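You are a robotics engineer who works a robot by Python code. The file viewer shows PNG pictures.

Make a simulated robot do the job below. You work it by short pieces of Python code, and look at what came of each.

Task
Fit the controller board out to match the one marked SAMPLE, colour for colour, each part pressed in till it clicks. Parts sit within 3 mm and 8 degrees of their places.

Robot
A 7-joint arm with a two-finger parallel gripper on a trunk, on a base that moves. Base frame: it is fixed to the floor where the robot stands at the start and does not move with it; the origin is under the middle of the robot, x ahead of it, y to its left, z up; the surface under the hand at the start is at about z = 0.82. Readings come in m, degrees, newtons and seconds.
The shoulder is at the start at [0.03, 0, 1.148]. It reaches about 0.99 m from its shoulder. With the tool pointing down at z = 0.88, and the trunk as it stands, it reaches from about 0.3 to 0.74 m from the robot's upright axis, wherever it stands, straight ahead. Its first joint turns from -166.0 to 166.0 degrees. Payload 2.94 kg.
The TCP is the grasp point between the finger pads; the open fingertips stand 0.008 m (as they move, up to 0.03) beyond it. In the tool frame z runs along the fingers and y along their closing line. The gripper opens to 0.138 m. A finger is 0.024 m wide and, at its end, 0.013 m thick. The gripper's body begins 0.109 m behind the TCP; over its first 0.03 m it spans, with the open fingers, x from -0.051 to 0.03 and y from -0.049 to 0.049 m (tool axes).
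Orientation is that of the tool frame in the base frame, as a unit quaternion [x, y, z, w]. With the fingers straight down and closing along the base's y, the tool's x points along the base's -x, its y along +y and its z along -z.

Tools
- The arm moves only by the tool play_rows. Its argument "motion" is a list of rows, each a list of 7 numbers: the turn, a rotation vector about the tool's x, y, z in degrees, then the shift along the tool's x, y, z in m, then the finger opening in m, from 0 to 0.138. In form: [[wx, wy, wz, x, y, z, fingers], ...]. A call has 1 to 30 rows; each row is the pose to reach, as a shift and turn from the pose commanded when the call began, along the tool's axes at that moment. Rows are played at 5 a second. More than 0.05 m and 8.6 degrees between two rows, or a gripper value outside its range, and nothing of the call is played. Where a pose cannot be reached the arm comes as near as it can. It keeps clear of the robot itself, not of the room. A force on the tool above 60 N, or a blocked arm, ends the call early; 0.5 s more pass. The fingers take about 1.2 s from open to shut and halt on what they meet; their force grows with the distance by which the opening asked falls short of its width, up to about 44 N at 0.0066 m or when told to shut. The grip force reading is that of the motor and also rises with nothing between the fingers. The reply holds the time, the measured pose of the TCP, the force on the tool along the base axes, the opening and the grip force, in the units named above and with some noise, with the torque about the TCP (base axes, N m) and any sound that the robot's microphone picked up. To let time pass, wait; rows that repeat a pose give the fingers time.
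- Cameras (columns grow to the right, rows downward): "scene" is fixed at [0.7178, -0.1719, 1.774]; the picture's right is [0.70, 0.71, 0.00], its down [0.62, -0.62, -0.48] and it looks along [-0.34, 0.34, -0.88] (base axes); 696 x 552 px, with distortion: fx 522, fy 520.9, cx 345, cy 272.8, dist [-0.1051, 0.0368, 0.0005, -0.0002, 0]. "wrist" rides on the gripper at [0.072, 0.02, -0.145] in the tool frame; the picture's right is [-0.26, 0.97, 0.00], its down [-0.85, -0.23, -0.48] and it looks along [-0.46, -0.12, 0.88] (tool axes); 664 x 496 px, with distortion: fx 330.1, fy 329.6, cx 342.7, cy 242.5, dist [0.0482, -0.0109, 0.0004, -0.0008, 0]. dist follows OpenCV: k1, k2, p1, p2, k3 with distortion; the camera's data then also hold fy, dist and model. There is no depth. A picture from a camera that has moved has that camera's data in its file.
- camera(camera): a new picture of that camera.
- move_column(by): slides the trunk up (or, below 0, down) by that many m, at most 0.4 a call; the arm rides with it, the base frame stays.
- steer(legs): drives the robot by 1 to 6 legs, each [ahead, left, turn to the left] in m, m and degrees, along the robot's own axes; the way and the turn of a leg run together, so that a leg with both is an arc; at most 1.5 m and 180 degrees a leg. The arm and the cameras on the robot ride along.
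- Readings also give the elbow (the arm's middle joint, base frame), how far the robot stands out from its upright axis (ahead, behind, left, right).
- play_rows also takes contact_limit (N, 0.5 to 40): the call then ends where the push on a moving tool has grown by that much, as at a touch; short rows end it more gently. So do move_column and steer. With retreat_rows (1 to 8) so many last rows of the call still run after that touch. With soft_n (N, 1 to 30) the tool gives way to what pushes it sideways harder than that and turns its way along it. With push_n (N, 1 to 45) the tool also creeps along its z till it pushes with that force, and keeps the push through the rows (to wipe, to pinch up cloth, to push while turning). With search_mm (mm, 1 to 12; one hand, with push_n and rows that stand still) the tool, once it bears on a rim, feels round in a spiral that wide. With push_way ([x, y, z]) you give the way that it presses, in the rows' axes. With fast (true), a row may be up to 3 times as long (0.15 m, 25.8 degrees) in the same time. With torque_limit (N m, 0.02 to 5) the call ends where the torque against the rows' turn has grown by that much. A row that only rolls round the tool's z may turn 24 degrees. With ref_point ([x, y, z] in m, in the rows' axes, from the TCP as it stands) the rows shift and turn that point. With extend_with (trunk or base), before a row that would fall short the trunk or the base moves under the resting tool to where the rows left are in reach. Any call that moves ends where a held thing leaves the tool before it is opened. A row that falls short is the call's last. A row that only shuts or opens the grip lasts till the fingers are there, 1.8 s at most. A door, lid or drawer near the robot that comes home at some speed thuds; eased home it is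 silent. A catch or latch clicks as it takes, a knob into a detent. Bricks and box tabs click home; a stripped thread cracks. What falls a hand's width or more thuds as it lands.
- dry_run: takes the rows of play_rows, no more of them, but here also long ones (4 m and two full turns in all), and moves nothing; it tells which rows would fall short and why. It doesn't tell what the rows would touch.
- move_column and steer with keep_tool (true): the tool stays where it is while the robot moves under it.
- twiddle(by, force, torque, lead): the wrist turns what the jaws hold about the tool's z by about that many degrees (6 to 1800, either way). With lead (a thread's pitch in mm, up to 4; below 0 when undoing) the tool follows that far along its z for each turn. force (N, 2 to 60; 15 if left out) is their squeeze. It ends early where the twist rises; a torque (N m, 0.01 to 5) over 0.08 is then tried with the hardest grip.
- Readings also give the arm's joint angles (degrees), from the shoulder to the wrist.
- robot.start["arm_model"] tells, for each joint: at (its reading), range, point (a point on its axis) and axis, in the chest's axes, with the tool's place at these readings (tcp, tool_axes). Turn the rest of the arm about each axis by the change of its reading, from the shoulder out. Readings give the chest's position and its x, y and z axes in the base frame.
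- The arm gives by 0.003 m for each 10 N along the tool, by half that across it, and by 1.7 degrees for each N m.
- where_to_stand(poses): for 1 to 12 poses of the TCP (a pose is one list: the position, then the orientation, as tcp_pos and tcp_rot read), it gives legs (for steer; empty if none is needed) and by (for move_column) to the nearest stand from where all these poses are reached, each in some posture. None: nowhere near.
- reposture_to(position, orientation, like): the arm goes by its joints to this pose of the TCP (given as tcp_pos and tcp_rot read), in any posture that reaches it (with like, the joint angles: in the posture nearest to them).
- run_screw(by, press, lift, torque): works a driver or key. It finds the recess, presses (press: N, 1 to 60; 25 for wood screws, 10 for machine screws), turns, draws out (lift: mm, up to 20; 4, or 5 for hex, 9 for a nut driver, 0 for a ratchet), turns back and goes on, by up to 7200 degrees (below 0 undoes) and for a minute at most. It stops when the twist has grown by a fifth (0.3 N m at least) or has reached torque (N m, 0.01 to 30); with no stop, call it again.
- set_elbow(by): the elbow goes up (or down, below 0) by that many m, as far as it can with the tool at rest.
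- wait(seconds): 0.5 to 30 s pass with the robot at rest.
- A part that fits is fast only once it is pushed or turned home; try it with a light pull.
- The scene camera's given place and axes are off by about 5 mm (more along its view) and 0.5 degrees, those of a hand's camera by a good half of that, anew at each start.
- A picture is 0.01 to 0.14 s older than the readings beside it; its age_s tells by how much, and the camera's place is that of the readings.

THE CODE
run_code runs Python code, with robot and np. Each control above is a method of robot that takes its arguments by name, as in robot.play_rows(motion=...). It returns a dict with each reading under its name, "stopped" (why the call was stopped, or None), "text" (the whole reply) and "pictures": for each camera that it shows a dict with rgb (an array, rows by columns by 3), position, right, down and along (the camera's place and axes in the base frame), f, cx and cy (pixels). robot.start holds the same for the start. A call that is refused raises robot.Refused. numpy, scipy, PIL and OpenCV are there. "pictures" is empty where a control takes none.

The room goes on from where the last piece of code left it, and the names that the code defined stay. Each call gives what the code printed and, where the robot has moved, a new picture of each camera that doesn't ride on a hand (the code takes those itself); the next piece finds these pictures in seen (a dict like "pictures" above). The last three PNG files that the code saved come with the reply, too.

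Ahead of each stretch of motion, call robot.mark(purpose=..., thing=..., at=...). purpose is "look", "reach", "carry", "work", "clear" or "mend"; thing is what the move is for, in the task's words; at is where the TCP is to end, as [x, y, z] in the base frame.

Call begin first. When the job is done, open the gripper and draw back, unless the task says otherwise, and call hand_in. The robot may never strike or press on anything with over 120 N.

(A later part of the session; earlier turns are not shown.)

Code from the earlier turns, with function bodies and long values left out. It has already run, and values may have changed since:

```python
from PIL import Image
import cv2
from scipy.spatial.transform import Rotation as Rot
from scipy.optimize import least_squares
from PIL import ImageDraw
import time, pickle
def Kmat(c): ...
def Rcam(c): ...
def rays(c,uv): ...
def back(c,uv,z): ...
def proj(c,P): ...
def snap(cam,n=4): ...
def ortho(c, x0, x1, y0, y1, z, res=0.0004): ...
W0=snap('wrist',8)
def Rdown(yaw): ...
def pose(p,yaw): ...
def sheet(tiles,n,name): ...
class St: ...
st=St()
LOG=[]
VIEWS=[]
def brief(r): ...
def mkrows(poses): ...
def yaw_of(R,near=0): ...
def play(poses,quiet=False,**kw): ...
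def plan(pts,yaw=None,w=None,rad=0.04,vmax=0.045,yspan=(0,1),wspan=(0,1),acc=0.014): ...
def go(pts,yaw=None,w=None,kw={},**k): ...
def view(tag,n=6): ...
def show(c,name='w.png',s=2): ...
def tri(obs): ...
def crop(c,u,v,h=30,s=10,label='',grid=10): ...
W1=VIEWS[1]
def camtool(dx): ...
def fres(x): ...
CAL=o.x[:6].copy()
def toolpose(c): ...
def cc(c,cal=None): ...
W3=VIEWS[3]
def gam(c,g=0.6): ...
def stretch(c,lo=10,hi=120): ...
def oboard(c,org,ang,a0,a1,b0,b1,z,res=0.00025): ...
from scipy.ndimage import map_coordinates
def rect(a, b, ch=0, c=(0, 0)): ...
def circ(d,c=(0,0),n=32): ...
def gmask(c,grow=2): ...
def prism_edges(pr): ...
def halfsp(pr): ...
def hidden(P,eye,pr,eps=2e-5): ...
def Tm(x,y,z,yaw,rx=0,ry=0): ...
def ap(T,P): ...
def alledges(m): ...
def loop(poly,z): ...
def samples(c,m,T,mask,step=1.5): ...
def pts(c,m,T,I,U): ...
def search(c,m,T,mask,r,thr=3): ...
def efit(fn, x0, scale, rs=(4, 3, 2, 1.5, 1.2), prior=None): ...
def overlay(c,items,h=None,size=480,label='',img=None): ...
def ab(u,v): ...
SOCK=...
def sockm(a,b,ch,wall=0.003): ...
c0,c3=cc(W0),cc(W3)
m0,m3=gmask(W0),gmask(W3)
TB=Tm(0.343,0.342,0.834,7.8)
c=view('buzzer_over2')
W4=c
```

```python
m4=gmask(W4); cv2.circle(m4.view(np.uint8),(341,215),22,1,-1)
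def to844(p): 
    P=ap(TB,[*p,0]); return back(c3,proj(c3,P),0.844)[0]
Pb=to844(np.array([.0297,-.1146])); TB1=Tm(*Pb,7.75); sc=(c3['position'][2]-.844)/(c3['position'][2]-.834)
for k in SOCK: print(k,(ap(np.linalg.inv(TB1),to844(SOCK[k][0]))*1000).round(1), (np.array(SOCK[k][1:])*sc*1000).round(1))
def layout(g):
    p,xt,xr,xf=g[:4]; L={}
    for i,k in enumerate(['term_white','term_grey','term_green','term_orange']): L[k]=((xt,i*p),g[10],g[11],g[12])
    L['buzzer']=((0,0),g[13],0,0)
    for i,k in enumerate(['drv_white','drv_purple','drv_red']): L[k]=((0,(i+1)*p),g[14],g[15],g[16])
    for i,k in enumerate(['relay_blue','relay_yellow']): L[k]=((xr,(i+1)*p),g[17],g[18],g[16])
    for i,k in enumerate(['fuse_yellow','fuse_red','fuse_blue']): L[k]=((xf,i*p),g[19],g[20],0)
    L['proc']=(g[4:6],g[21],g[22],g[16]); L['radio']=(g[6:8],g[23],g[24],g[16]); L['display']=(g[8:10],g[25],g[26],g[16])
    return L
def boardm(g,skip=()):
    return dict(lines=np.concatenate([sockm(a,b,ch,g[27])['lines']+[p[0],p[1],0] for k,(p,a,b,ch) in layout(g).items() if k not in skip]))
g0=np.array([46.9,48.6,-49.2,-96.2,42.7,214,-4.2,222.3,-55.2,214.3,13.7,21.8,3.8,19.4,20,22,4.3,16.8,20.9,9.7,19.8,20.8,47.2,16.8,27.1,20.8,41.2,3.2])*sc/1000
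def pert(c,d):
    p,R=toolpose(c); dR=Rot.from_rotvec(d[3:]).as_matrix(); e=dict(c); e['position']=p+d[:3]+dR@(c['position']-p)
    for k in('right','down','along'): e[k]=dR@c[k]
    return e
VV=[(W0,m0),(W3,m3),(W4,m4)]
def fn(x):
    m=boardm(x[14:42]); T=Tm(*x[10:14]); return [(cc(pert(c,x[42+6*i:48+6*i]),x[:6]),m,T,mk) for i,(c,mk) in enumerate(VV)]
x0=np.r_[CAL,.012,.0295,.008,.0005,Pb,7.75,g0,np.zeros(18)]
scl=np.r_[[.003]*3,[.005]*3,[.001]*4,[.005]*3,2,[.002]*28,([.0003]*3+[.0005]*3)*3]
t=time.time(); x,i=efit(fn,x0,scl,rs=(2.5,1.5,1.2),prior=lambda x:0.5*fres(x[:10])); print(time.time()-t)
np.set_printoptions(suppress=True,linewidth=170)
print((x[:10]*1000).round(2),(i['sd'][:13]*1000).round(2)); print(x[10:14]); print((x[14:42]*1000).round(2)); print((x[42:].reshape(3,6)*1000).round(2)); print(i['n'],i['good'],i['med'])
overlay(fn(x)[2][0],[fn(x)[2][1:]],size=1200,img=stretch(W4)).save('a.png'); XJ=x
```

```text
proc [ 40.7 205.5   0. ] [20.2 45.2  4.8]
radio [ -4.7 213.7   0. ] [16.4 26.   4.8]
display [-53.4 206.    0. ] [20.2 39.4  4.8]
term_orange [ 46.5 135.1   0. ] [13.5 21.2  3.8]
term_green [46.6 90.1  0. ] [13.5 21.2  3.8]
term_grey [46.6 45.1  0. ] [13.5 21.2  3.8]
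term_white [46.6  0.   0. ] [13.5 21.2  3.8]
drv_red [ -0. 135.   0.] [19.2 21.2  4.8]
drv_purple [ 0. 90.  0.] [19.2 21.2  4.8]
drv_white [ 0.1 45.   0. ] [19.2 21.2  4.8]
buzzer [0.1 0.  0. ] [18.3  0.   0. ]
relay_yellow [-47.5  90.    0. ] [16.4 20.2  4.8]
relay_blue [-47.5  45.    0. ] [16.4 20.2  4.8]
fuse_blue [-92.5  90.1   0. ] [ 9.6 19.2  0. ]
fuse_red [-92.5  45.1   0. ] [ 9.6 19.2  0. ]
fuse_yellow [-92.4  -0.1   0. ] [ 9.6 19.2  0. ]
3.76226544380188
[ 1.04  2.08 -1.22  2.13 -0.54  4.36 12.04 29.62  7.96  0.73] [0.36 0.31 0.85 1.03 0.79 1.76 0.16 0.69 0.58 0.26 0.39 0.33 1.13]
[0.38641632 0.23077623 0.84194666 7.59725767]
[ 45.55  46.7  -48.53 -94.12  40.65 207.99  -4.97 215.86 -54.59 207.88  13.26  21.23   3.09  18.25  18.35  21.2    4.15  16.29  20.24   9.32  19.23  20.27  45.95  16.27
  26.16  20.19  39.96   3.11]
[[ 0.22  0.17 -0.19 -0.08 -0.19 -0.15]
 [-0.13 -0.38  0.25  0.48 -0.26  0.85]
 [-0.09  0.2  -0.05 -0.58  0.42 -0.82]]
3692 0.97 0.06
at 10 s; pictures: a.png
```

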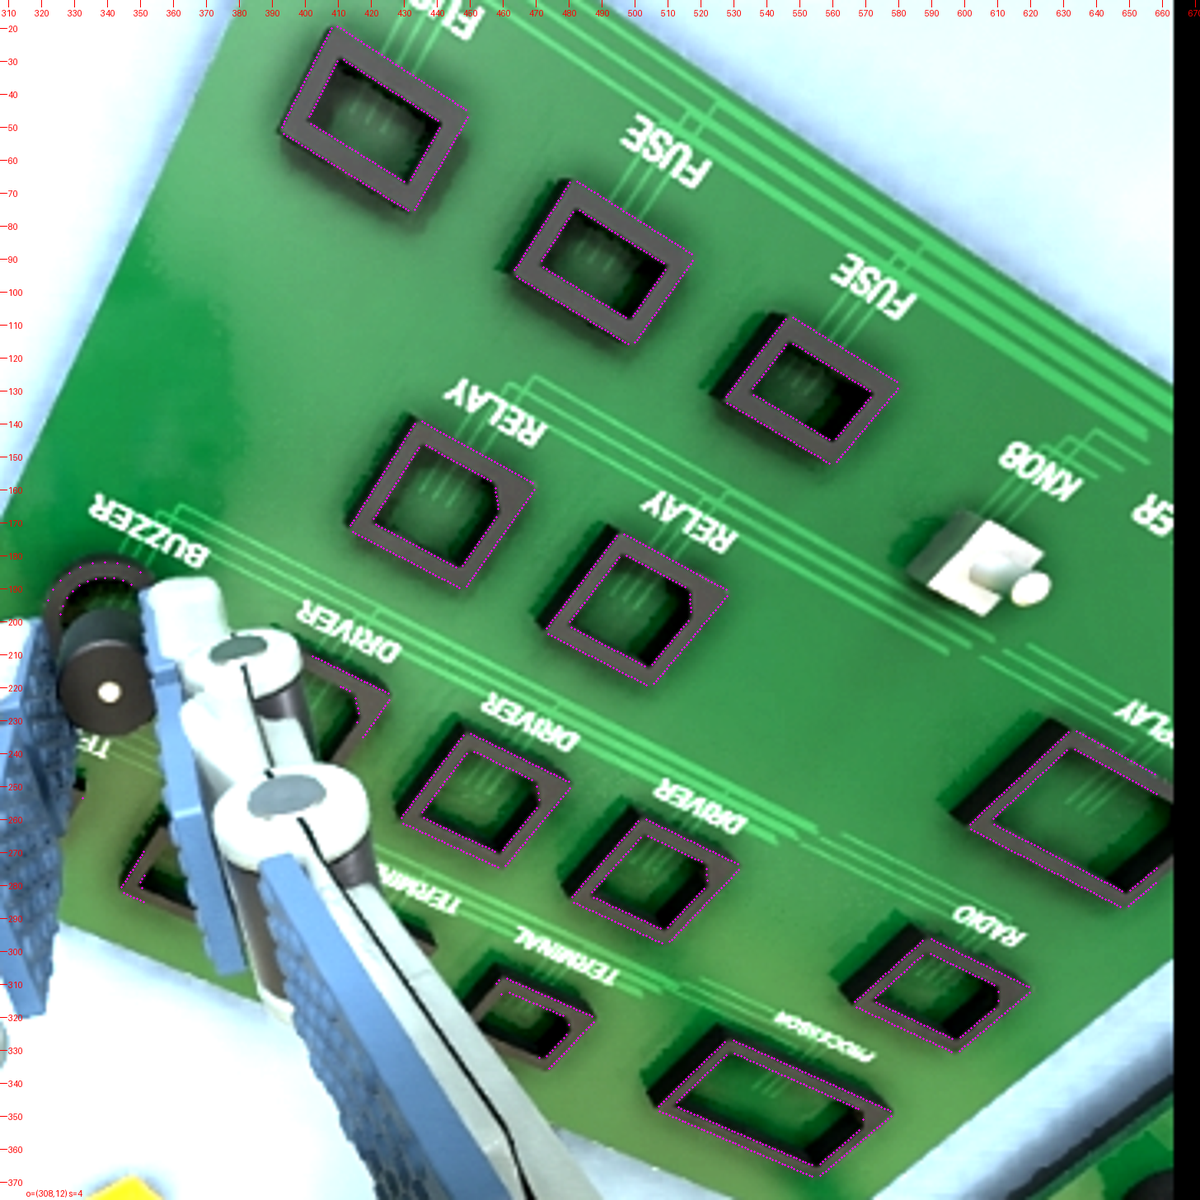

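```python
CAL=XJ[:6].copy(); BP=XJ[10:14].copy(); G=XJ[14:42].copy()
W2=VIEWS[2]; m1=gmask(W1)
print('table',tri([(cc(W0),(60.7,60.7)),(cc(W1),(237.8,190.3))]))
def termm(a=.012,b=.020,h=.020,ch=.003,**k): return dict(prisms=[(rect(a,b,ch),0,h)])
def cyl(d,h): return dict(prisms=[(circ(d),0,h)])
tiles=[]
V=[(cc(W0),m0),(cc(W1),m1),(cc(W2),gmask(W2))]
X,_=tri([(cc(W0),(132.2,95.5)),(cc(W1),(349.5,185.4))]); print(X,_)
fn=lambda x:[(c,cyl(x[3],x[4]),Tm(*x[:3],0),mk) for c,mk in V[:2]]
x,i=efit(fn,[X[0],X[1],0.819,.0175,.015],[.003]*5); print('buzzer',(x*1000).round(2),i['good']); tiles+=[overlay(f[0],[f[1:]]) for f in fn(x)][1:]
for a,b,yaw in [((193,69),(440.6,85.6),-3),((235.4,189),(541.5,246.1),-125+180+90),((235.3,262.7),(554.5,352.4),-50)]:
    X,_=tri([(cc(W0),a),(cc(W1),b)]); print(X,_)
    fn=lambda x:[(c,termm(*x[4:8]),Tm(*x[:4]),mk) for c,mk in V]
    best=None
    for yaw in range(-180,180,20):
        f1=lambda x:[(V[1][0],termm(),Tm(x[0],x[1],X[2]-.021,x[2]),V[1][1])]
        x,i=efit(f1,[X[0],X[1],yaw],[.003,.003,15],rs=(4,3,1.5))
        if best is None or i['good']>best[1]['good']: best=(x,i)
    x=best[0]
    x,i=efit(fn,[x[0],x[1],X[2]-.021,x[2],.012,.020,.020,.003],[.003]*3+[5]+[.002]*4,rs=(2,1.5,1.2)); print((x*1000).round(2),i['good']); tiles+=[overlay(f[0],[f[1:]]) for f in fn(x)[1:2]]
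sheet(tiles,2,'a.png')
```

```text
table (array([ 0.2694466 , -0.21375934,  0.82222443]), [array([-0.1,  0.3]), array([-0.1, -0.5])])
[ 0.32233151 -0.14790137  0.83815958] [array([-0.1,  0.3]), array([-0. , -0.5])]
buzzer [ 322.4  -147.87  822.26   17.66   15.89] 0.89
[ 0.31595062 -0.06587213  0.84188079] [array([-0. ,  0.5]), array([-0.1, -1. ])]
[   315.95    -65.87    820.88 -60000.       12.       20.       20.        3.  ] 0.33
[ 0.45652534 -0.07973829  0.84206381] [array([-0.1,  0.2]), array([ 0. , -0.3])]
[   456.53    -79.74    821.06 -19999.96     12.       20.       20.        3.  ] 0.26
[ 0.56333782 -0.12815255  0.8413383 ] [array([ 0.1, -0.1]), array([-0. ,  0.1])]
[   563.3    -127.37    820.56 -57199.65     12.91     20.92     19.85      3.12] 0.88
at 10 s; pictures: a.png
```

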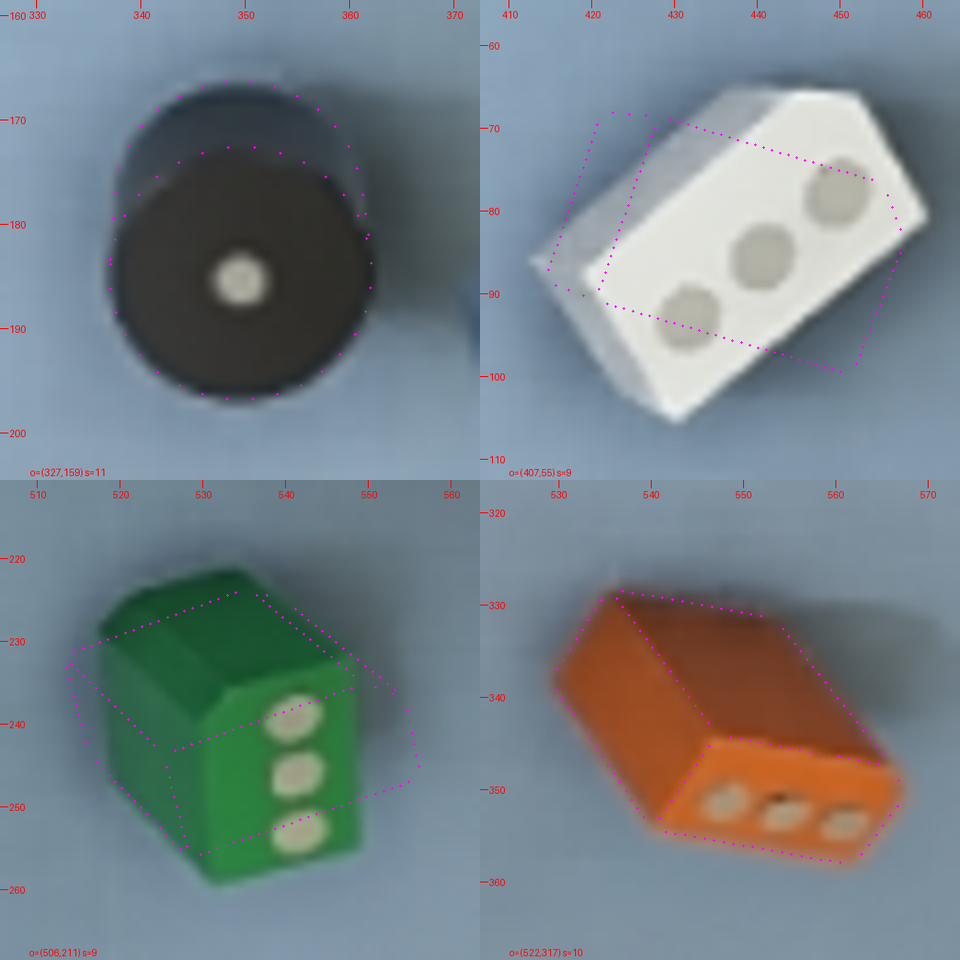

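```python
def efit(fn,x0,scale,rs=(4,3,2,1.5,1.2),prior=None,xs=None,nf=8):
    x0=np.array(x0,float); x=x0.copy() if xs is None else np.array(xs,float); scale=np.array(scale,float)
    for r in rs:
        M=[]
        for c,m,T,mk in fn(x):
            if id(c['rgb']) in YC: c['ycc']=YC[id(c['rgb'])][1]
            else: c.pop('ycc',None)
            M.append(search(c,m,T,mk,r))
            if 'ycc' in c: YC[id(c['rgb'])]=(c['rgb'],c['ycc'])
        def res(xx):
            R=[((pts(c,m,T,I,U)-q)*n).sum(1)*w for (c,m,T,mk),(I,U,q,n,w) in zip(fn(xx),M) if len(I)]
            return np.concatenate(R) if R else np.zeros(1)
        def full(z):
            xx=x+z*scale; e=res(xx); f=max(0.35,r/4); e=np.sign(e)*f*np.sqrt(np.log1p((e/f)**2))
            return np.r_[e,(xx-x0)/scale*0.5,prior(xx) if prior else []]
        o=least_squares(full,np.zeros(len(x)),method='trf',max_nfev=nf); x=x+o.x*scale
    e=res(x); sd=np.sqrt(np.diag(np.linalg.inv(o.jac.T@o.jac)))*scale*0.5
    tot=sum(len(samples(c,m,T,mk)[0]) for c,m,T,mk in fn(x)); wt=np.concatenate([m[4] for m in M]) if tot else np.ones(1)
    if len(wt)!=len(e): wt=np.ones(len(e))
    return x,dict(n=len(e),tot=tot,good=round(float(((np.abs(e/wt)<.5)*wt**.5).sum()/max(tot,1)),2),med=round(float(np.median(np.abs(e))),2),sd=sd)
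YC={}
m2=gmask(W2); cv2.circle(m2.view(np.uint8),(341,215),22,1,-1)
VV=[(W0,m0),(W3,m3),(W4,m4),(W1,m1),(W2,m2)]
init=[]
for X,yaw in [((.3155,-.066),-7),((.4565,-.0797),65),((.5633,-.1274),-57)]:
    fn=lambda x:[(cc(W1),termm(.013,.021,.020,.003),Tm(x[0],x[1],.821,x[2]),m1)]
    x,i=efit(fn,[*X,yaw],[.003,.003,15],rs=(5,4,3,2,1.2)); print(x,i['good']); init+=list(x)
def fnJ(x):
    m=boardm(x[14:42]); T=Tm(*x[10:14]); C=[(cc(pert(c,x[42+6*i:48+6*i]),x[:6]),mk) for i,(c,mk) in enumerate(VV)]
    out=[(c,m,T,mk) for c,mk in C[:3]]; zt=x[72]; tm=termm(*x[73:77])
    for j in range(3):
        q=x[77+3*j:80+3*j]; out+=[(c,tm,Tm(q[0],q[1],zt,q[2]),mk) for c,mk in (C[0],C[3],C[4])]
    out+=[(c,cyl(x[88],x[89]),Tm(x[86],x[87],zt,0),mk) for c,mk in (C[0],C[3])]
    return out
x0=np.r_[XJ[:42],np.zeros(30),.821,.013,.021,.020,.003,init,.3224,-.1479,.018,.016]
scl=np.r_[[.01]*3,[.02]*3,[.003]*4,[.005]*3,2,[.002]*28,([.0003]*3+[.0008]*3)*5,.005,[.002]*4,[.005,.005,5]*3,[.005]*2,[.002]*2]
t=time.time(); x,i=efit(fnJ,x0,scl,rs=(3,2,1.5,1.2),prior=lambda x:0.5*fres(x[:10])); print(time.time()-t)
print((x[:10]*1000).round(2),(i['sd'][:13]*1000).round(2)); print(x[10:14]); print((x[14:42]*1000).round(2)); print((x[42:72].reshape(5,6)*1000).round(2)); print(x[72:].round(5)); print(i['n'],i['good'],i['med']); XJ2=x
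```

```text
[ 0.3156025  -0.06597942 -5.59320954] 0.96
[ 0.45664879 -0.08090777 63.48360317] 0.9
[  0.56255571  -0.12731006 -57.36449428] 0.96
8.35033917427063
[ 1.04  1.77 -1.06  1.08 -0.8   3.15 12.04 29.6   8.    0.68] [0.32 0.21 0.97 0.83 0.71 1.01 0.16 1.01 0.82 0.24 0.38 0.29 1.23]
[0.3866319  0.23099441 0.84124347 7.66363565]
[ 45.67  46.77 -48.68 -94.39  40.72 208.58  -5.01 216.51 -54.77 208.53  13.28  21.29   3.08  18.3   18.31  21.28   4.14  16.34  20.3    9.35  19.28  20.32  46.13  16.32
  26.26  20.25  40.12   3.11]
[[ 0.36  0.02 -0.18 -0.07 -0.42  0.02]
 [-0.16 -0.37  0.2   0.7  -0.41  1.02]
 [-0.11  0.27 -0.1  -1.14  0.6  -0.8 ]
 [-0.42  0.24  0.41  0.34 -0.44 -0.08]
 [ 0.32 -0.17 -0.33 -0.16  0.28 -0.29]]
[  0.82018   0.01298   0.02103   0.01989   0.003     0.31544  -0.06556  -5.6182    0.45749  -0.08041  63.47733   0.56416  -0.12699 -57.23113   0.32283  -0.14825
   0.01781   0.01584]
4479 0.84 0.06
at 10 s; pictures: none, as the robot has not moved
```

```python
CAL=XJ2[:6].copy(); BP=XJ2[10:14].copy(); G=XJ2[14:42].copy(); ZT=0.8202
LAY=layout(G); TBP=Tm(*BP)
C=[cc(pert(c,XJ2[42+6*i:48+6*i])) for i,(c,mk) in enumerate(VV)]
for k in ['proc','radio','display','term_orange','drv_red','relay_yellow','fuse_blue','buzzer']:
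    p,a,b,ch=LAY[k]
    def fn(x):
        m=dict(prisms=[((rect(a+.0062,b+.0062,0,p) if b else circ(a+.0062,p)),-x[0],0)]); return [(C[j],m,TBP,VV[j][1]) for j in range(3)]
    x,i=efit(fn,[.006],[.003],rs=(2,1.5,1.2)); print(k,x,i['good'])
def Ttool(c):
    p,R=toolpose(c); T=np.eye(4); T[:3,:3]=R@np.diag([-1,1,-1.]); T[:3,3]=p; return T   # 'upright' tool frame: x ahead, z up
def addmask(mk,c,m,T,grow=2):
    E=alledges(m); P=ap(T,E.reshape(-1,3))
    if (((P-c['position'])@c['along'])<0.03).any(): return
    uv=proj(c,P)
    if np.abs(uv).max()>3000: return
    t=np.zeros(mk.shape,np.uint8); cv2.fillConvexPoly(t,cv2.convexHull(np.round(uv).astype(np.int32)),1); mk|=cv2.dilate(t,np.ones((2*grow+1,2*grow+1),np.uint8))>0
def inhand(c,m,h0,sz=1e-5,tilt=1e-3,rs=(3,2,1.5,1.2)):
    k=cc(c); TT=Ttool(c); mk=gmask(c,0)
    fn=lambda x:[(k,m,TT@Tm(*x),mk)]
    x,i=efit(fn,h0,[.003,.001,sz,2,tilt,tilt],rs=rs); return x,i,fn(x)[0]
PLACED={}
def boardfit(c,held=None):
    k=cc(c); mk=gmask(c)
    if held: addmask(mk,k,*held)
    for n,(m,T) in PLACED.items(): addmask(mk,k,m,TBP@T)
    m=boardm(G); p=toolpose(c)[0]; O=Tm(p[0],p[1],BP[2],0); Oi=np.linalg.inv(O)@TBP
    fn=lambda x:[(k,m,O@Tm(*x)@Oi,mk)]
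    x,i=efit(fn,np.zeros(6),[.002,.002,.0006,.3,.07,.07],rs=(3,2,1.2)); return x,i,fn(x)[0]
MB=cyl(.018,.016); h0=[0,0,ZT-toolpose(W2)[0][2]+.0003,0,0,0]
for c in (W2,W3,W4):
    h,i,f=inhand(c,MB,h0); print((h[:3]*1000).round(2),i['good'])
b,ib,fb=boardfit(W4,(MB,f[2])); print((b[:3]*1000).round(2),b[3:].round(2),ib['good'])
rel=np.linalg.inv(fb[2])@f[2]; print('part in board frame',(rel[:3,3]*1000).round(2))
overlay(f[0],[f[1:]],size=700,h=35,img=gam(W4)).save('a.png')
```

```text
proc [0.0058406] 0.81
radio [0.0058685] 0.76
display [0.00586462] 0.78
term_orange [0.00592127] 0.84
drv_red [0.00582589] 0.75
relay_yellow [0.00578402] 0.71
fuse_blue [0.00578608] 0.73
buzzer [0.0070637] 0.72
[  0.65   0.06 -36.  ] 0.68
[  0.43   0.34 -36.  ] 0.62
[  0.42   0.26 -36.  ] 0.62
[ 0.15 -0.2   0.08] [ 0.05  0.07 -0.04] 0.84
part in board frame [-2.15 -0.17 20.36]
at 10 s; pictures: a.png
```

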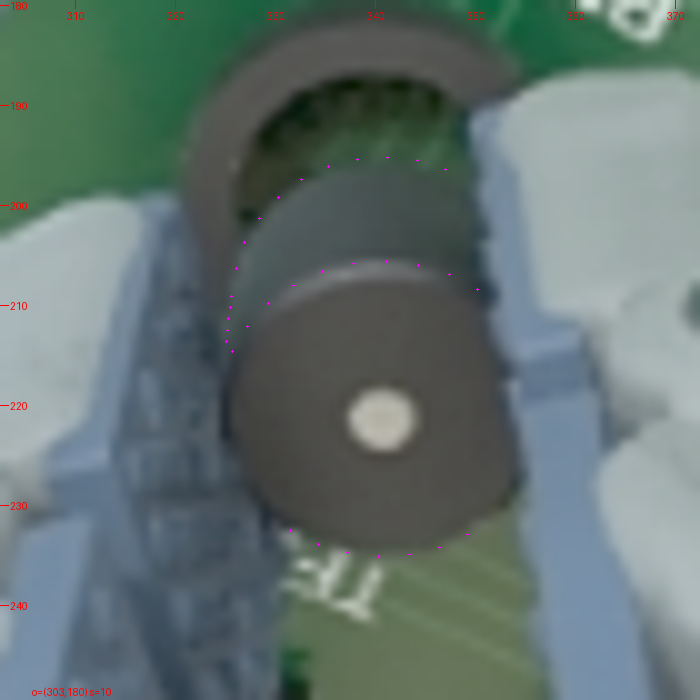

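```python
def gmask(c,grow=2,sides=(-1,1)):
    w=c['w']; t=camtool(CAL); m=np.zeros((496,664),np.uint8)
    e=0.030-0.1*(1-np.sqrt(1-((w/2-0.0065)/0.1)**2))
    for s in sides:
        def bx(hx,y0,y1,z0,z1): return [(x,s*(w/2+y),e+z) for x in(-hx,hx) for y in(y0,y1) for z in(z0,z1)]
        for P in(bx(.012,0,.012,-.03,0),bx(.015,.003,.021,-.04,-.02),bx(.012,0,.016,-.07,-.03),bx(.016,.002,.022,-.08,-.058),bx(.013,0,.02,-.08,-.07)+[(x,s*y,-.109) for x in(-.014,.014) for y in(.008,.036)]):
            cv2.fillConvexPoly(m,cv2.convexHull(np.round(proj(t,P)).astype(np.int32)),1)
    cv2.fillPoly(m,[np.array([(0,480),(150,448),(160,435),(450,383),(600,374),(664,420),(664,496),(0,496)])],1)
    m[:3]=1;m[:,:3]=1;m[:,-3:]=1
    return cv2.dilate(m,np.ones((2*grow+1,2*grow+1),np.uint8))>0 if grow else m>0
def inhand(c,m,h0,sz=1e-5,tilt=1e-3,rs=(3,2,1.5,1.2)):
    k=cc(c); TT=Ttool(c); mk=gmask(c,1,(1,))
    fn=lambda x:[(k,m,TT@Tm(*x),mk)]
    x,i=efit(fn,h0,[.003,.001,sz,2,tilt,tilt],rs=rs); return x,i,fn(x)[0]
MB=dict(prisms=[(circ(.018),0,.016)],lines=loop(circ(.0036,n=16),.0163))
def measure(c,m,h0,tgt,name='a.png',**k):
    h,i,f=inhand(c,m,h0,**k); b,ib,fb=boardfit(c,(m,f[2])); rel=np.linalg.inv(fb[2])@f[2]
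    e=rel[:3,3]-tgt; ang=Rot.from_matrix(rel[:3,:3]).as_euler('xyz',degrees=True)
    print('inhand',(h[:3]*1000).round(2),h[3:].round(2),i['good'],'| board',(b[:3]*1000).round(2),b[3:].round(2),ib['good'],ib['n'],'| err',(e*1000).round(2),ang.round(2),'| tool-cmd',((toolpose(c)[0]-st.p)*1000).round(2))
    if name: overlay(f[0],[f[1:]],size=600,img=gam(c,.75)).save(name)
    return TBP[:3,:3]@e,ang,h
e,ang,h=measure(W4,MB,h0,[0,0,0])
go([st.p-e+[0,0,.004]])
c=view('buzzer_over3'); e,ang,h=measure(c,MB,h0,[0,0,0])
```

```text
inhand [  0.55   0.15 -36.  ] [-0.01  0.   -0.  ] 0.76 | board [ 0.15 -0.2   0.08] [ 0.05  0.07 -0.04] 0.84 1642 | err [-1.98 -0.16 20.36] [ 0.11  0.06 42.49] | tool-cmd [-0.86 -0.94 -0.32]
t 10.7 p [0.3857, 0.232, 0.8823] rpy [ 0.15  0.06 50.16] F [0.6, 1.1, 0.4] T [0.03, -0.01, 0.0] w 0.0182 g 40.6 j7 -8.8 stop None ["joints allow a turn about the tool's z of: [240.0, -210.0]"]
inhand [  0.62   0.13 -36.  ] [ 0.  0. -0.] 0.79 | board [ 0.62  0.4  -0.56] [ 0.01  0.01 -0.07] 0.84 1639 | err [-0.09  0.2   4.48] [ 0.11  0.06 42.45] | tool-cmd [-0.57 -0.12 -0.48]
at 11 s; pictures: scene, a.png
```

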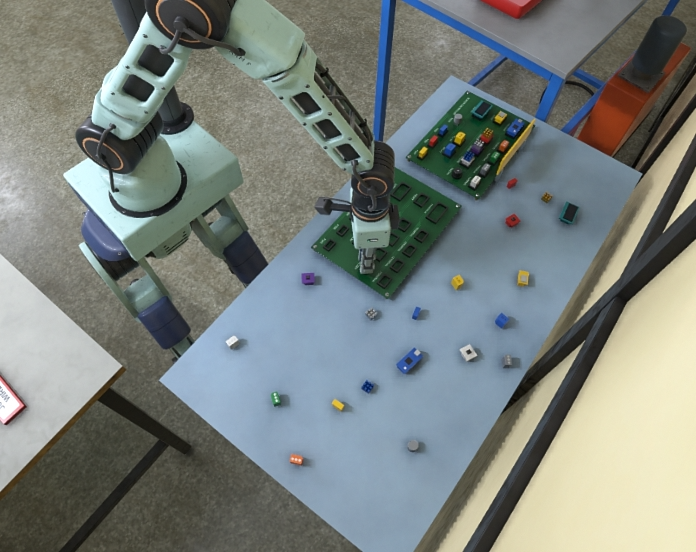

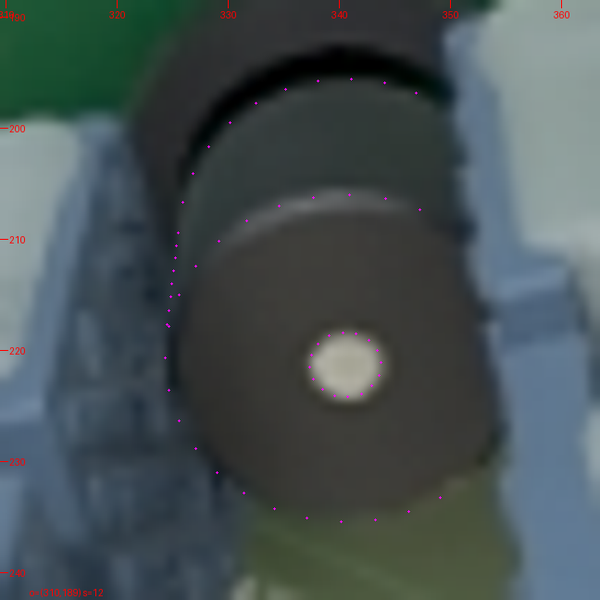

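```python
rim=st.p-e; print(rim)
robot.mark(purpose='work',thing='black buzzer',at=list(rim-[0,0,.006]))
r=play([(rim+[0,0,z],st.yaw,st.w) for z in (.002,0,-.002,-.004,-.006,-.008)],contact_limit=6)
c=view('buzzer_in'); e2,ang,h=measure(c,MB,h0,[0,0,0]); print(st.p-rim)
```

```text
[0.38755611 0.23093525 0.87716998]
t 12.8 p [0.3862, 0.2306, 0.8699] rpy [ 0.2   0.16 50.16] F [0.4, 0.4, 0.6] T [-0.02, 0.02, 0.03] w 0.0182 g 40.4 j7 -8.5 stop stopped in row 6: the force on the tool changed by as much as was asked; the commanded pose now lies on the row's line, as far along as the tool got ["joints allow a turn about the tool's z of: [240.0, -210.0]", 'heard: snap', "stopped in row 6: the force on the tool changed by as much as was asked; the commanded pose now lies on the row's line, as far along as the tool got"]
inhand [  0.61   0.12 -36.  ] [ 0.  0. -0.] 0.62 | board [ 0.02 -0.66 -0.22] [0.01 0.01 0.08] 0.84 1632 | err [ 0.48  0.09 -6.4 ] [ 0.11  0.12 42.5 ] | tool-cmd [ 0.77 -0.65  0.73]
[-0.00135611 -0.00033525 -0.00726998]
at 13 s; pictures: scene, a.png
```

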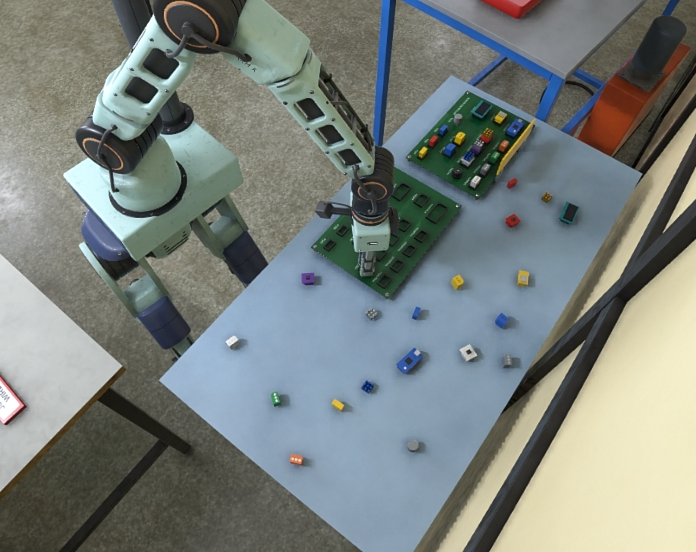

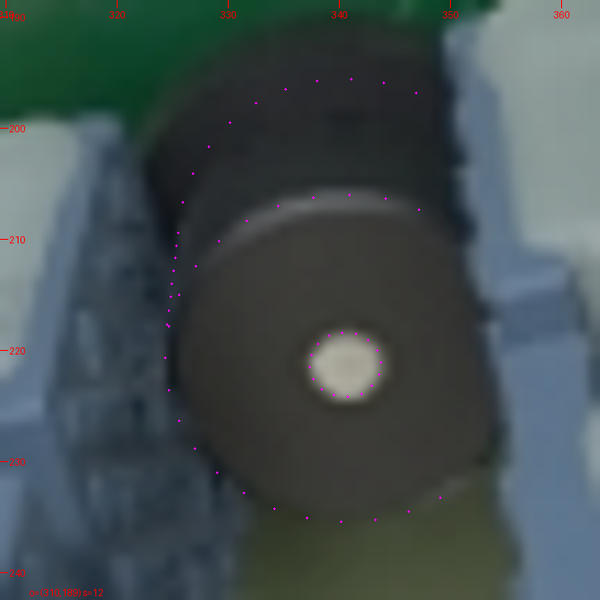

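```python
def rel(rows,**kw):
    # rows: (dx,dy,dz in base, width); keeps orientation
    return play([(st.p+np.array(r[:3]),st.R,r[3]) for r in rows],**kw)
r=rel([(0,0,.001,st.w)]*3)
```

```text
t 13.5 p [0.3862, 0.2305, 0.8699] rpy [ 0.2   0.16 50.16] F [0.8, 0.1, -1.8] T [-0.03, 0.02, 0.01] w 0.0182 g 40.7 j7 -8.6 stop None ['mean force: [0.56, -0.12, -2.86]', "joints allow a turn about the tool's z of: [240.0, -210.0]"]
at 14 s; pictures: scene
```

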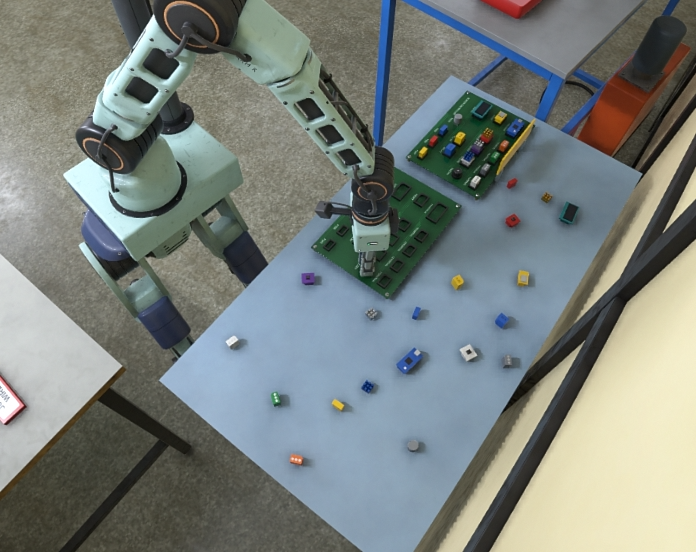

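```python
st.p=rim+[0,0,-.0055]+np.array([-.0006,-.0004,-.0002]); st.R=Rdown(50); st.yaw=50.
PLACED['buzzer']=(MB,Tm(0,0,-.006,0))
def play(poses,quiet=False,**kw):
    z0=st.last['tcp_pos'][2]; p0=st.p.copy(); f0=st.last.get('mean force',[0,0,0])[2]
    r=robot.play_rows(motion=mkrows(poses),**kw); p,yaw,w=poses[-1]
    st.last=r; st.w=w
    st.p=np.array(p,float); st.R=yaw if isinstance(yaw,Rot) else Rdown(yaw); st.yaw=yaw_of(st.R,st.yaw) if isinstance(yaw,Rot) else yaw
    if r['stopped'] or 'push_n' in kw:
        tp,R=toolpose(robot.camera(camera='wrist')['pictures']['wrist'])
        if np.linalg.norm((tp-st.p)[:2])>0.003 or 'search_mm' in kw: st.p=tp
        else: st.p[2]=tp[2]
        if (st.R.inv()*Rot.from_matrix(R)).magnitude()>np.radians(1.5): st.R=Rot.from_matrix(R); st.yaw=yaw_of(st.R,st.yaw)
    LOG.append((poses,kw,{k:v for k,v in r.items() if k!='pictures'}))
    if not quiet: brief(r)
    return r
def brief(r):
    y=(Rot.from_quat(r['tcp_rot'])*Rot.from_quat([0,1,0,0]).inv()).as_euler('xyz',degrees=True)
    extra=[l for l in r['text'].split('\n') if not l.startswith(('time','tcp_','force:','ft_torque','width','grip_force','joint','elbow','trunk travel','robot x','stands out','chest ','stopped'))]
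    print('t',r['time'],'p',r['tcp_pos'],'rpy',y.round(1),'F',r['force'],'w',r['width'],'g',r['grip_force'],'j',np.round(r['joint angles']).astype(int),'stop',(r['stopped'] or '')[:110],extra)
MT=termm(.013,.021,.020,.003)
POSE={'term_white':XJ2[77:80].copy(),'term_green':XJ2[80:83].copy(),'term_orange':XJ2[83:86].copy()}
ZH=0.935
def release(thing,extra=0.008):
    robot.mark(purpose='clear',thing=thing,at=[float(v) for v in st.p]); return play([(st.p,st.yaw,st.last['width']+extra)])
def arc(p,yaw,w=None,zh=None):
    zh=zh or ZH; p=np.array(p,float); pts_=[]
    up=max(zh-st.p[2],0); dn=max(zh-p[2],0); d=np.linalg.norm((p-st.p)[:2]); L=up+dn+d
    if up>0.004: pts_.append([st.p[0],st.p[1],zh])
    if dn>0.004: pts_.append([p[0],p[1],zh])
    a=min(up,0.025)/L; b=1-min(dn,0.02)/L
    return go(pts_+[p],yaw,w,yspan=(a,b),wspan=(min(a*1.5,0.4),b))
def grip(name,w):
    r=play([(st.p,st.yaw,max(w-0.010,0))]); c=view(name+'_grip',3)
    st.hz=ZT-(toolpose(c)[0][2]+st.p[2])/2; print('hz',st.hz,'tool-cmd',((toolpose(c)[0]-st.p)*1000).round(2)); return c
def sockpos(k): return np.array([*LAY[k][0],0])
release('black buzzer')
q=POSE['term_white']; robot.mark(purpose='reach',thing='white terminal',at=[q[0],q[1],0.8597])
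arc([q[0],q[1],0.8597],q[2]+90,0.028)
c=view('term_white_pre',3); h,i,f=inhand(c,MT,[0,0,-.0395,-90,0,0]); print(h,i['good']); overlay(f[0],[f[1:]],size=600).save('a.png'); show(c)
```

```text
t 14.1 p [0.3877, 0.2314, 0.8714] rpy [ 0.2  0.2 50.2] F [0.1, -0.6, -0.9] w 0.0263 g 0.0 j [-25  33   9 118 -10  30  -9] stop  ['mean force: [0.39, 0.14, -1.21]']
t 17.2 p [0.3147, -0.0661, 0.8585] rpy [-0.1 -0.1 84.7] F [-0.1, 0.7, -0.2] w 0.0263 g 0.0 j [ 20  24   7 143 -12  14 -87] stop  []
[  0.0004101   -0.00053233  -0.03949991 -89.81270018  -0.00000006  -0.00000279] 0.38
at 17 s; pictures: scene, a.png, w.png
```

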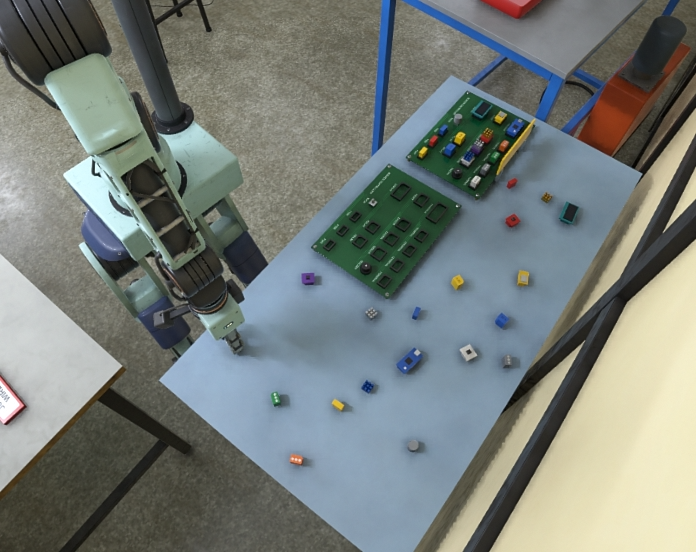

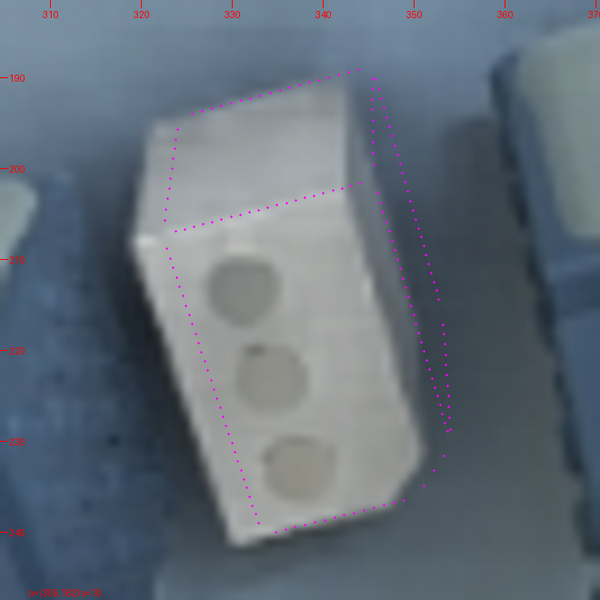

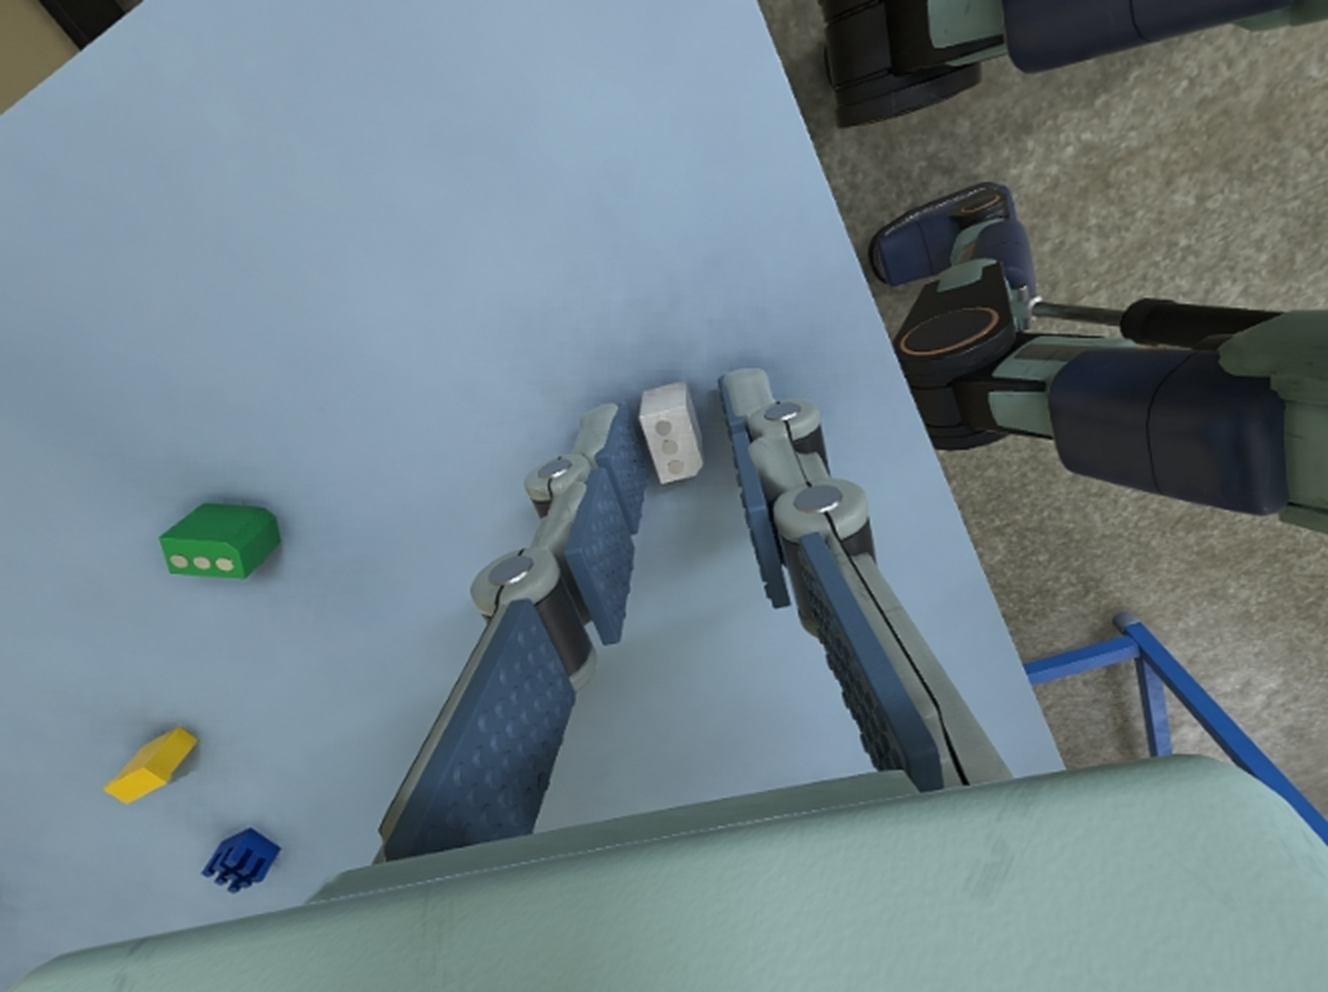

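```python
import itertools
GC={}
def grads(c):
    k=id(c['rgb'])
    if k not in GC:
        y=cv2.GaussianBlur(cv2.cvtColor(c['rgb'].astype(np.float32),cv2.COLOR_RGB2YCrCb),(0,0),0.8)
        GC[k]=(c['rgb'],cv2.Sobel(y,-1,1,0)/8,cv2.Sobel(y,-1,0,1)/8)
    return GC[k][1:]
def shiftscore(c,m,T,mk,D):
    # score for world shifts D (N x 3)
    I,U=samples(c,m,T,mk)
    if len(I)<8: return np.zeros(len(D))
    a=pts(c,m,T,I,U); d=pts(c,m,T,I,U+.01)-a; d/=np.linalg.norm(d,axis=1,keepdims=True)
    sh=proj(c,T[:3,3]+D+[0,0,.01])-proj(c,T[:3,3]+[0,0,.01]); Q=(a[None]+sh[:,None]).astype(np.float32); gx,gy=grads(c)
    X=cv2.remap(gx,Q[...,0],Q[...,1],cv2.INTER_LINEAR); Y=cv2.remap(gy,Q[...,0],Q[...,1],cv2.INTER_LINEAR)
    gn=np.linalg.norm(-X*d[None,:,1,None]+Y*d[None,:,0,None],axis=2); gt=np.linalg.norm(X*d[None,:,0,None]+Y*d[None,:,1,None],axis=2)
    return np.sqrt(np.maximum(gn-gt,0)).sum(1)/np.sqrt(len(I))
def grid(r,s): g=np.arange(-r,r+1e-9,s); return np.array([(a,b,0) for a in g for b in g])
def inhand(c,m,h0,sz=1e-5,tilt=1e-3,rs=(2,1.5,1.2),rng=.004):
    k=cc(c); TT=Ttool(c); mk=gmask(c,1,(1,)); h0=np.array(h0,float)
    D=grid(rng,.0004); s=shiftscore(k,m,TT@Tm(*h0),mk,D@TT[:3,:3].T); h0[:3]+=D[s.argmax()]
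    fn=lambda x:[(k,m,TT@Tm(*x),mk)]
    x,i=efit(fn,h0,[.003,.003,sz,2,tilt,tilt],rs=rs); return x,i,fn(x)[0]
h,i,f=inhand(c,MT,[0,0,-.0395,-90,0,0]); print(h.round(4),i['good'])
def carry(name,thing,m,tgt,hyaw,up=0.008,tyaw=None,zh=None):
    c=VIEWS[-1]; h,i,f=inhand(c,m,[0,0,st.hz,hyaw,0,0]); print('at grip',(h[:3]*1000).round(2),h[3].round(2),i['good']); overlay(f[0],[f[1:]],size=500).save('g.png')
    assert i['good']>.5 and abs(h[1])<.0012 and abs(h[0])<.004
    yaw=BP[3]-hyaw if tyaw is None else tyaw
    P=ap(TBP,tgt)-Rot.from_euler('z',yaw,degrees=True).apply(h[:3])
    robot.mark(purpose='carry',thing=thing,at=[float(v) for v in P])
    arc(P+[0,0,up],yaw,zh=zh); st.h=h; st.cur=(name,thing,m,np.array(tgt,float))
    c=view(name+'_over'); st.e,st.ang,st.h=measure(c,m,h,tgt); return c
c=grip('term_white',.013)
c=carry('term_white','white terminal',MT,sockpos('term_white'),-90); show(c)
print(inhand(c,MT,st.h,sz=.003,tilt=3)[0].round(4))
```

```text
[  0.0005  -0.0024  -0.0395 -90.1475   0.      -0.    ] 0.91
t 17.9 p [0.3147, -0.0661, 0.8583] rpy [ 0.   0.  84.7] F [-0.2, 0.0, 0.7] w 0.0128 g 38.8 j [ 20  24   7 143 -12  14 -87] stop  ['mean force: [-0.14, -0.18, 0.01]']
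hz -0.0392953475927329 tool-cmd [-1.2  -0.83 -0.41]
at grip [  0.72   0.14 -39.3 ] -89.9 0.93
t 20.9 p [0.4333, 0.2364, 0.8896] rpy [-0.2  0.1 97.5] F [0.6, 0.2, -0.1] w 0.0128 g 38.6 j [-16  36  19 109 -18  37 -52] stop  []
inhand [  0.76   0.19 -39.3 ] [-89.56  -0.     0.  ] 0.95 | board [ 0.88  0.21 -0.59] [-0.06  0.   -0.03] 0.87 916 | err [-0.71  0.45  8.65] [-0.13 -0.17  0.29] | tool-cmd [0.01 0.59 0.07]
[  0.0002  -0.      -0.0385 -90.0344  -1.1675   0.8836]
at 21 s; pictures: scene, g.png, a.png, w.png
```

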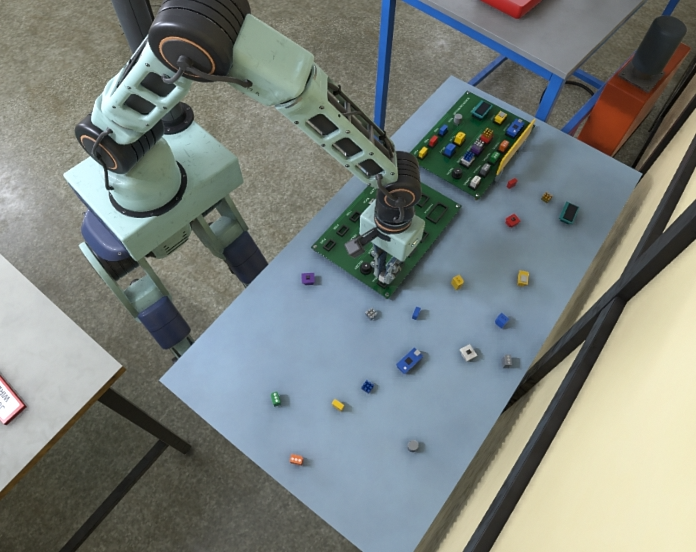

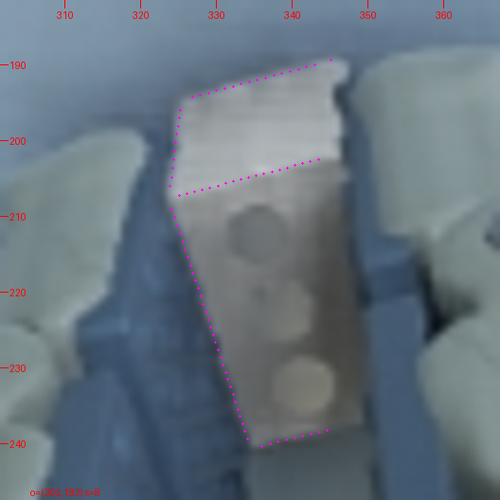

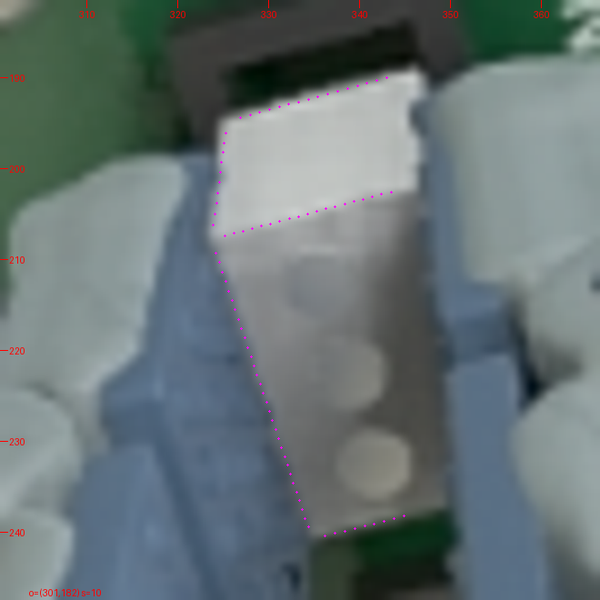

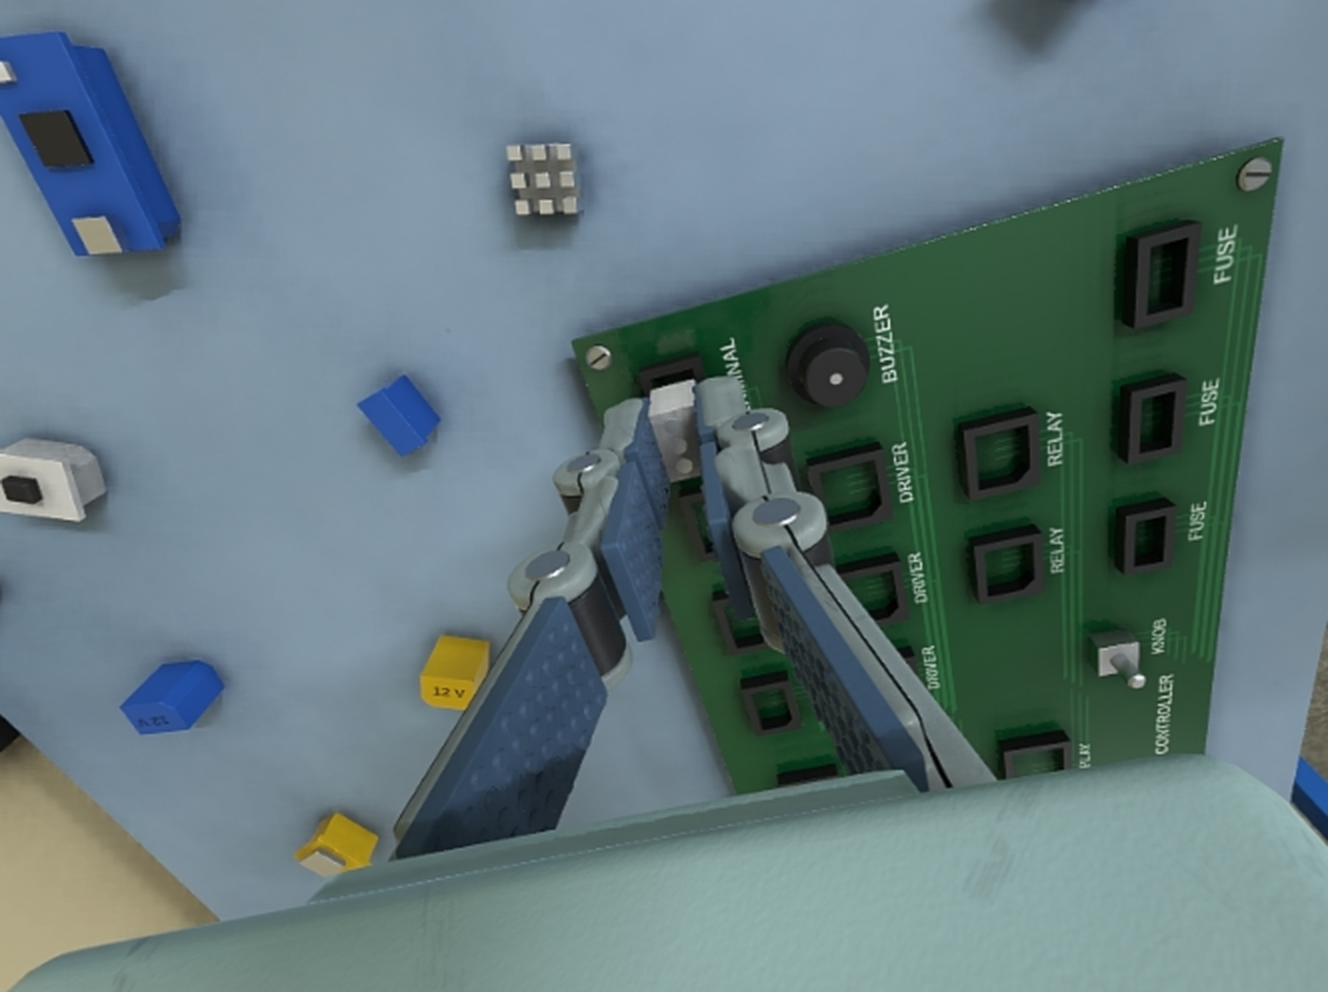

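```python
def heard(r): return [l for l in r['text'].split('\n') if l.startswith('heard')]
def press(depth=.006,lim=8,over=.003,dyaw=0):
    name,thing,m,tgt=st.cur; st.rim=st.p-st.e; y=st.yaw+dyaw
    robot.mark(purpose='work',thing=thing,at=[float(v) for v in st.rim-[0,0,depth]])
    zs=np.arange(min(.004,st.e[2]-.002),-depth-over-1e-4,-.0025).tolist()
    if zs[-1]>-depth-over+.0005: zs.append(-depth-over)
    r=play([(st.rim+[0,0,z],y,st.w) for z in zs],contact_limit=lim)
    c=view(name+'_in',3); st.e2,a,h=measure(c,m,st.h,tgt); st.snap=bool(heard(r)); return r
def pull(d=.001):
    f=max(st.last['force'][2],0); f=f if f>2 else 0
    r=play([(st.p+[0,0,d+f*.0003],st.yaw,st.w)]*3); return r
r=press()
if st.snap: r=pull()
```

```text
t 22.5 p [0.4346, 0.2376, 0.8712] rpy [-0.1  0.1 97.5] F [-1.4, 0.6, 2.5] w 0.0128 g 39.0 j [-16  38  18 109 -19  35 -51] stop  ['heard: snap']
inhand [  0.97   0.17 -39.3 ] [-89.53  -0.     0.  ] 0.81 | board [ 1.2  -0.41 -0.3 ] [ 0.02  0.01 -0.06] 0.86 908 | err [ 0.01  1.48 -7.8 ] [-0.11 -0.15  0.38] | tool-cmd [0.18 1.22 1.05]
t 23.2 p [0.4347, 0.2376, 0.8712] rpy [-0.1 -0.1 97.5] F [-1.2, 2.8, -0.3] w 0.0128 g 38.3 j [-16  38  18 109 -19  36 -51] stop  ['mean force: [-1.59, 1.48, 0.46]']
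at 23 s; pictures: scene, a.png
```

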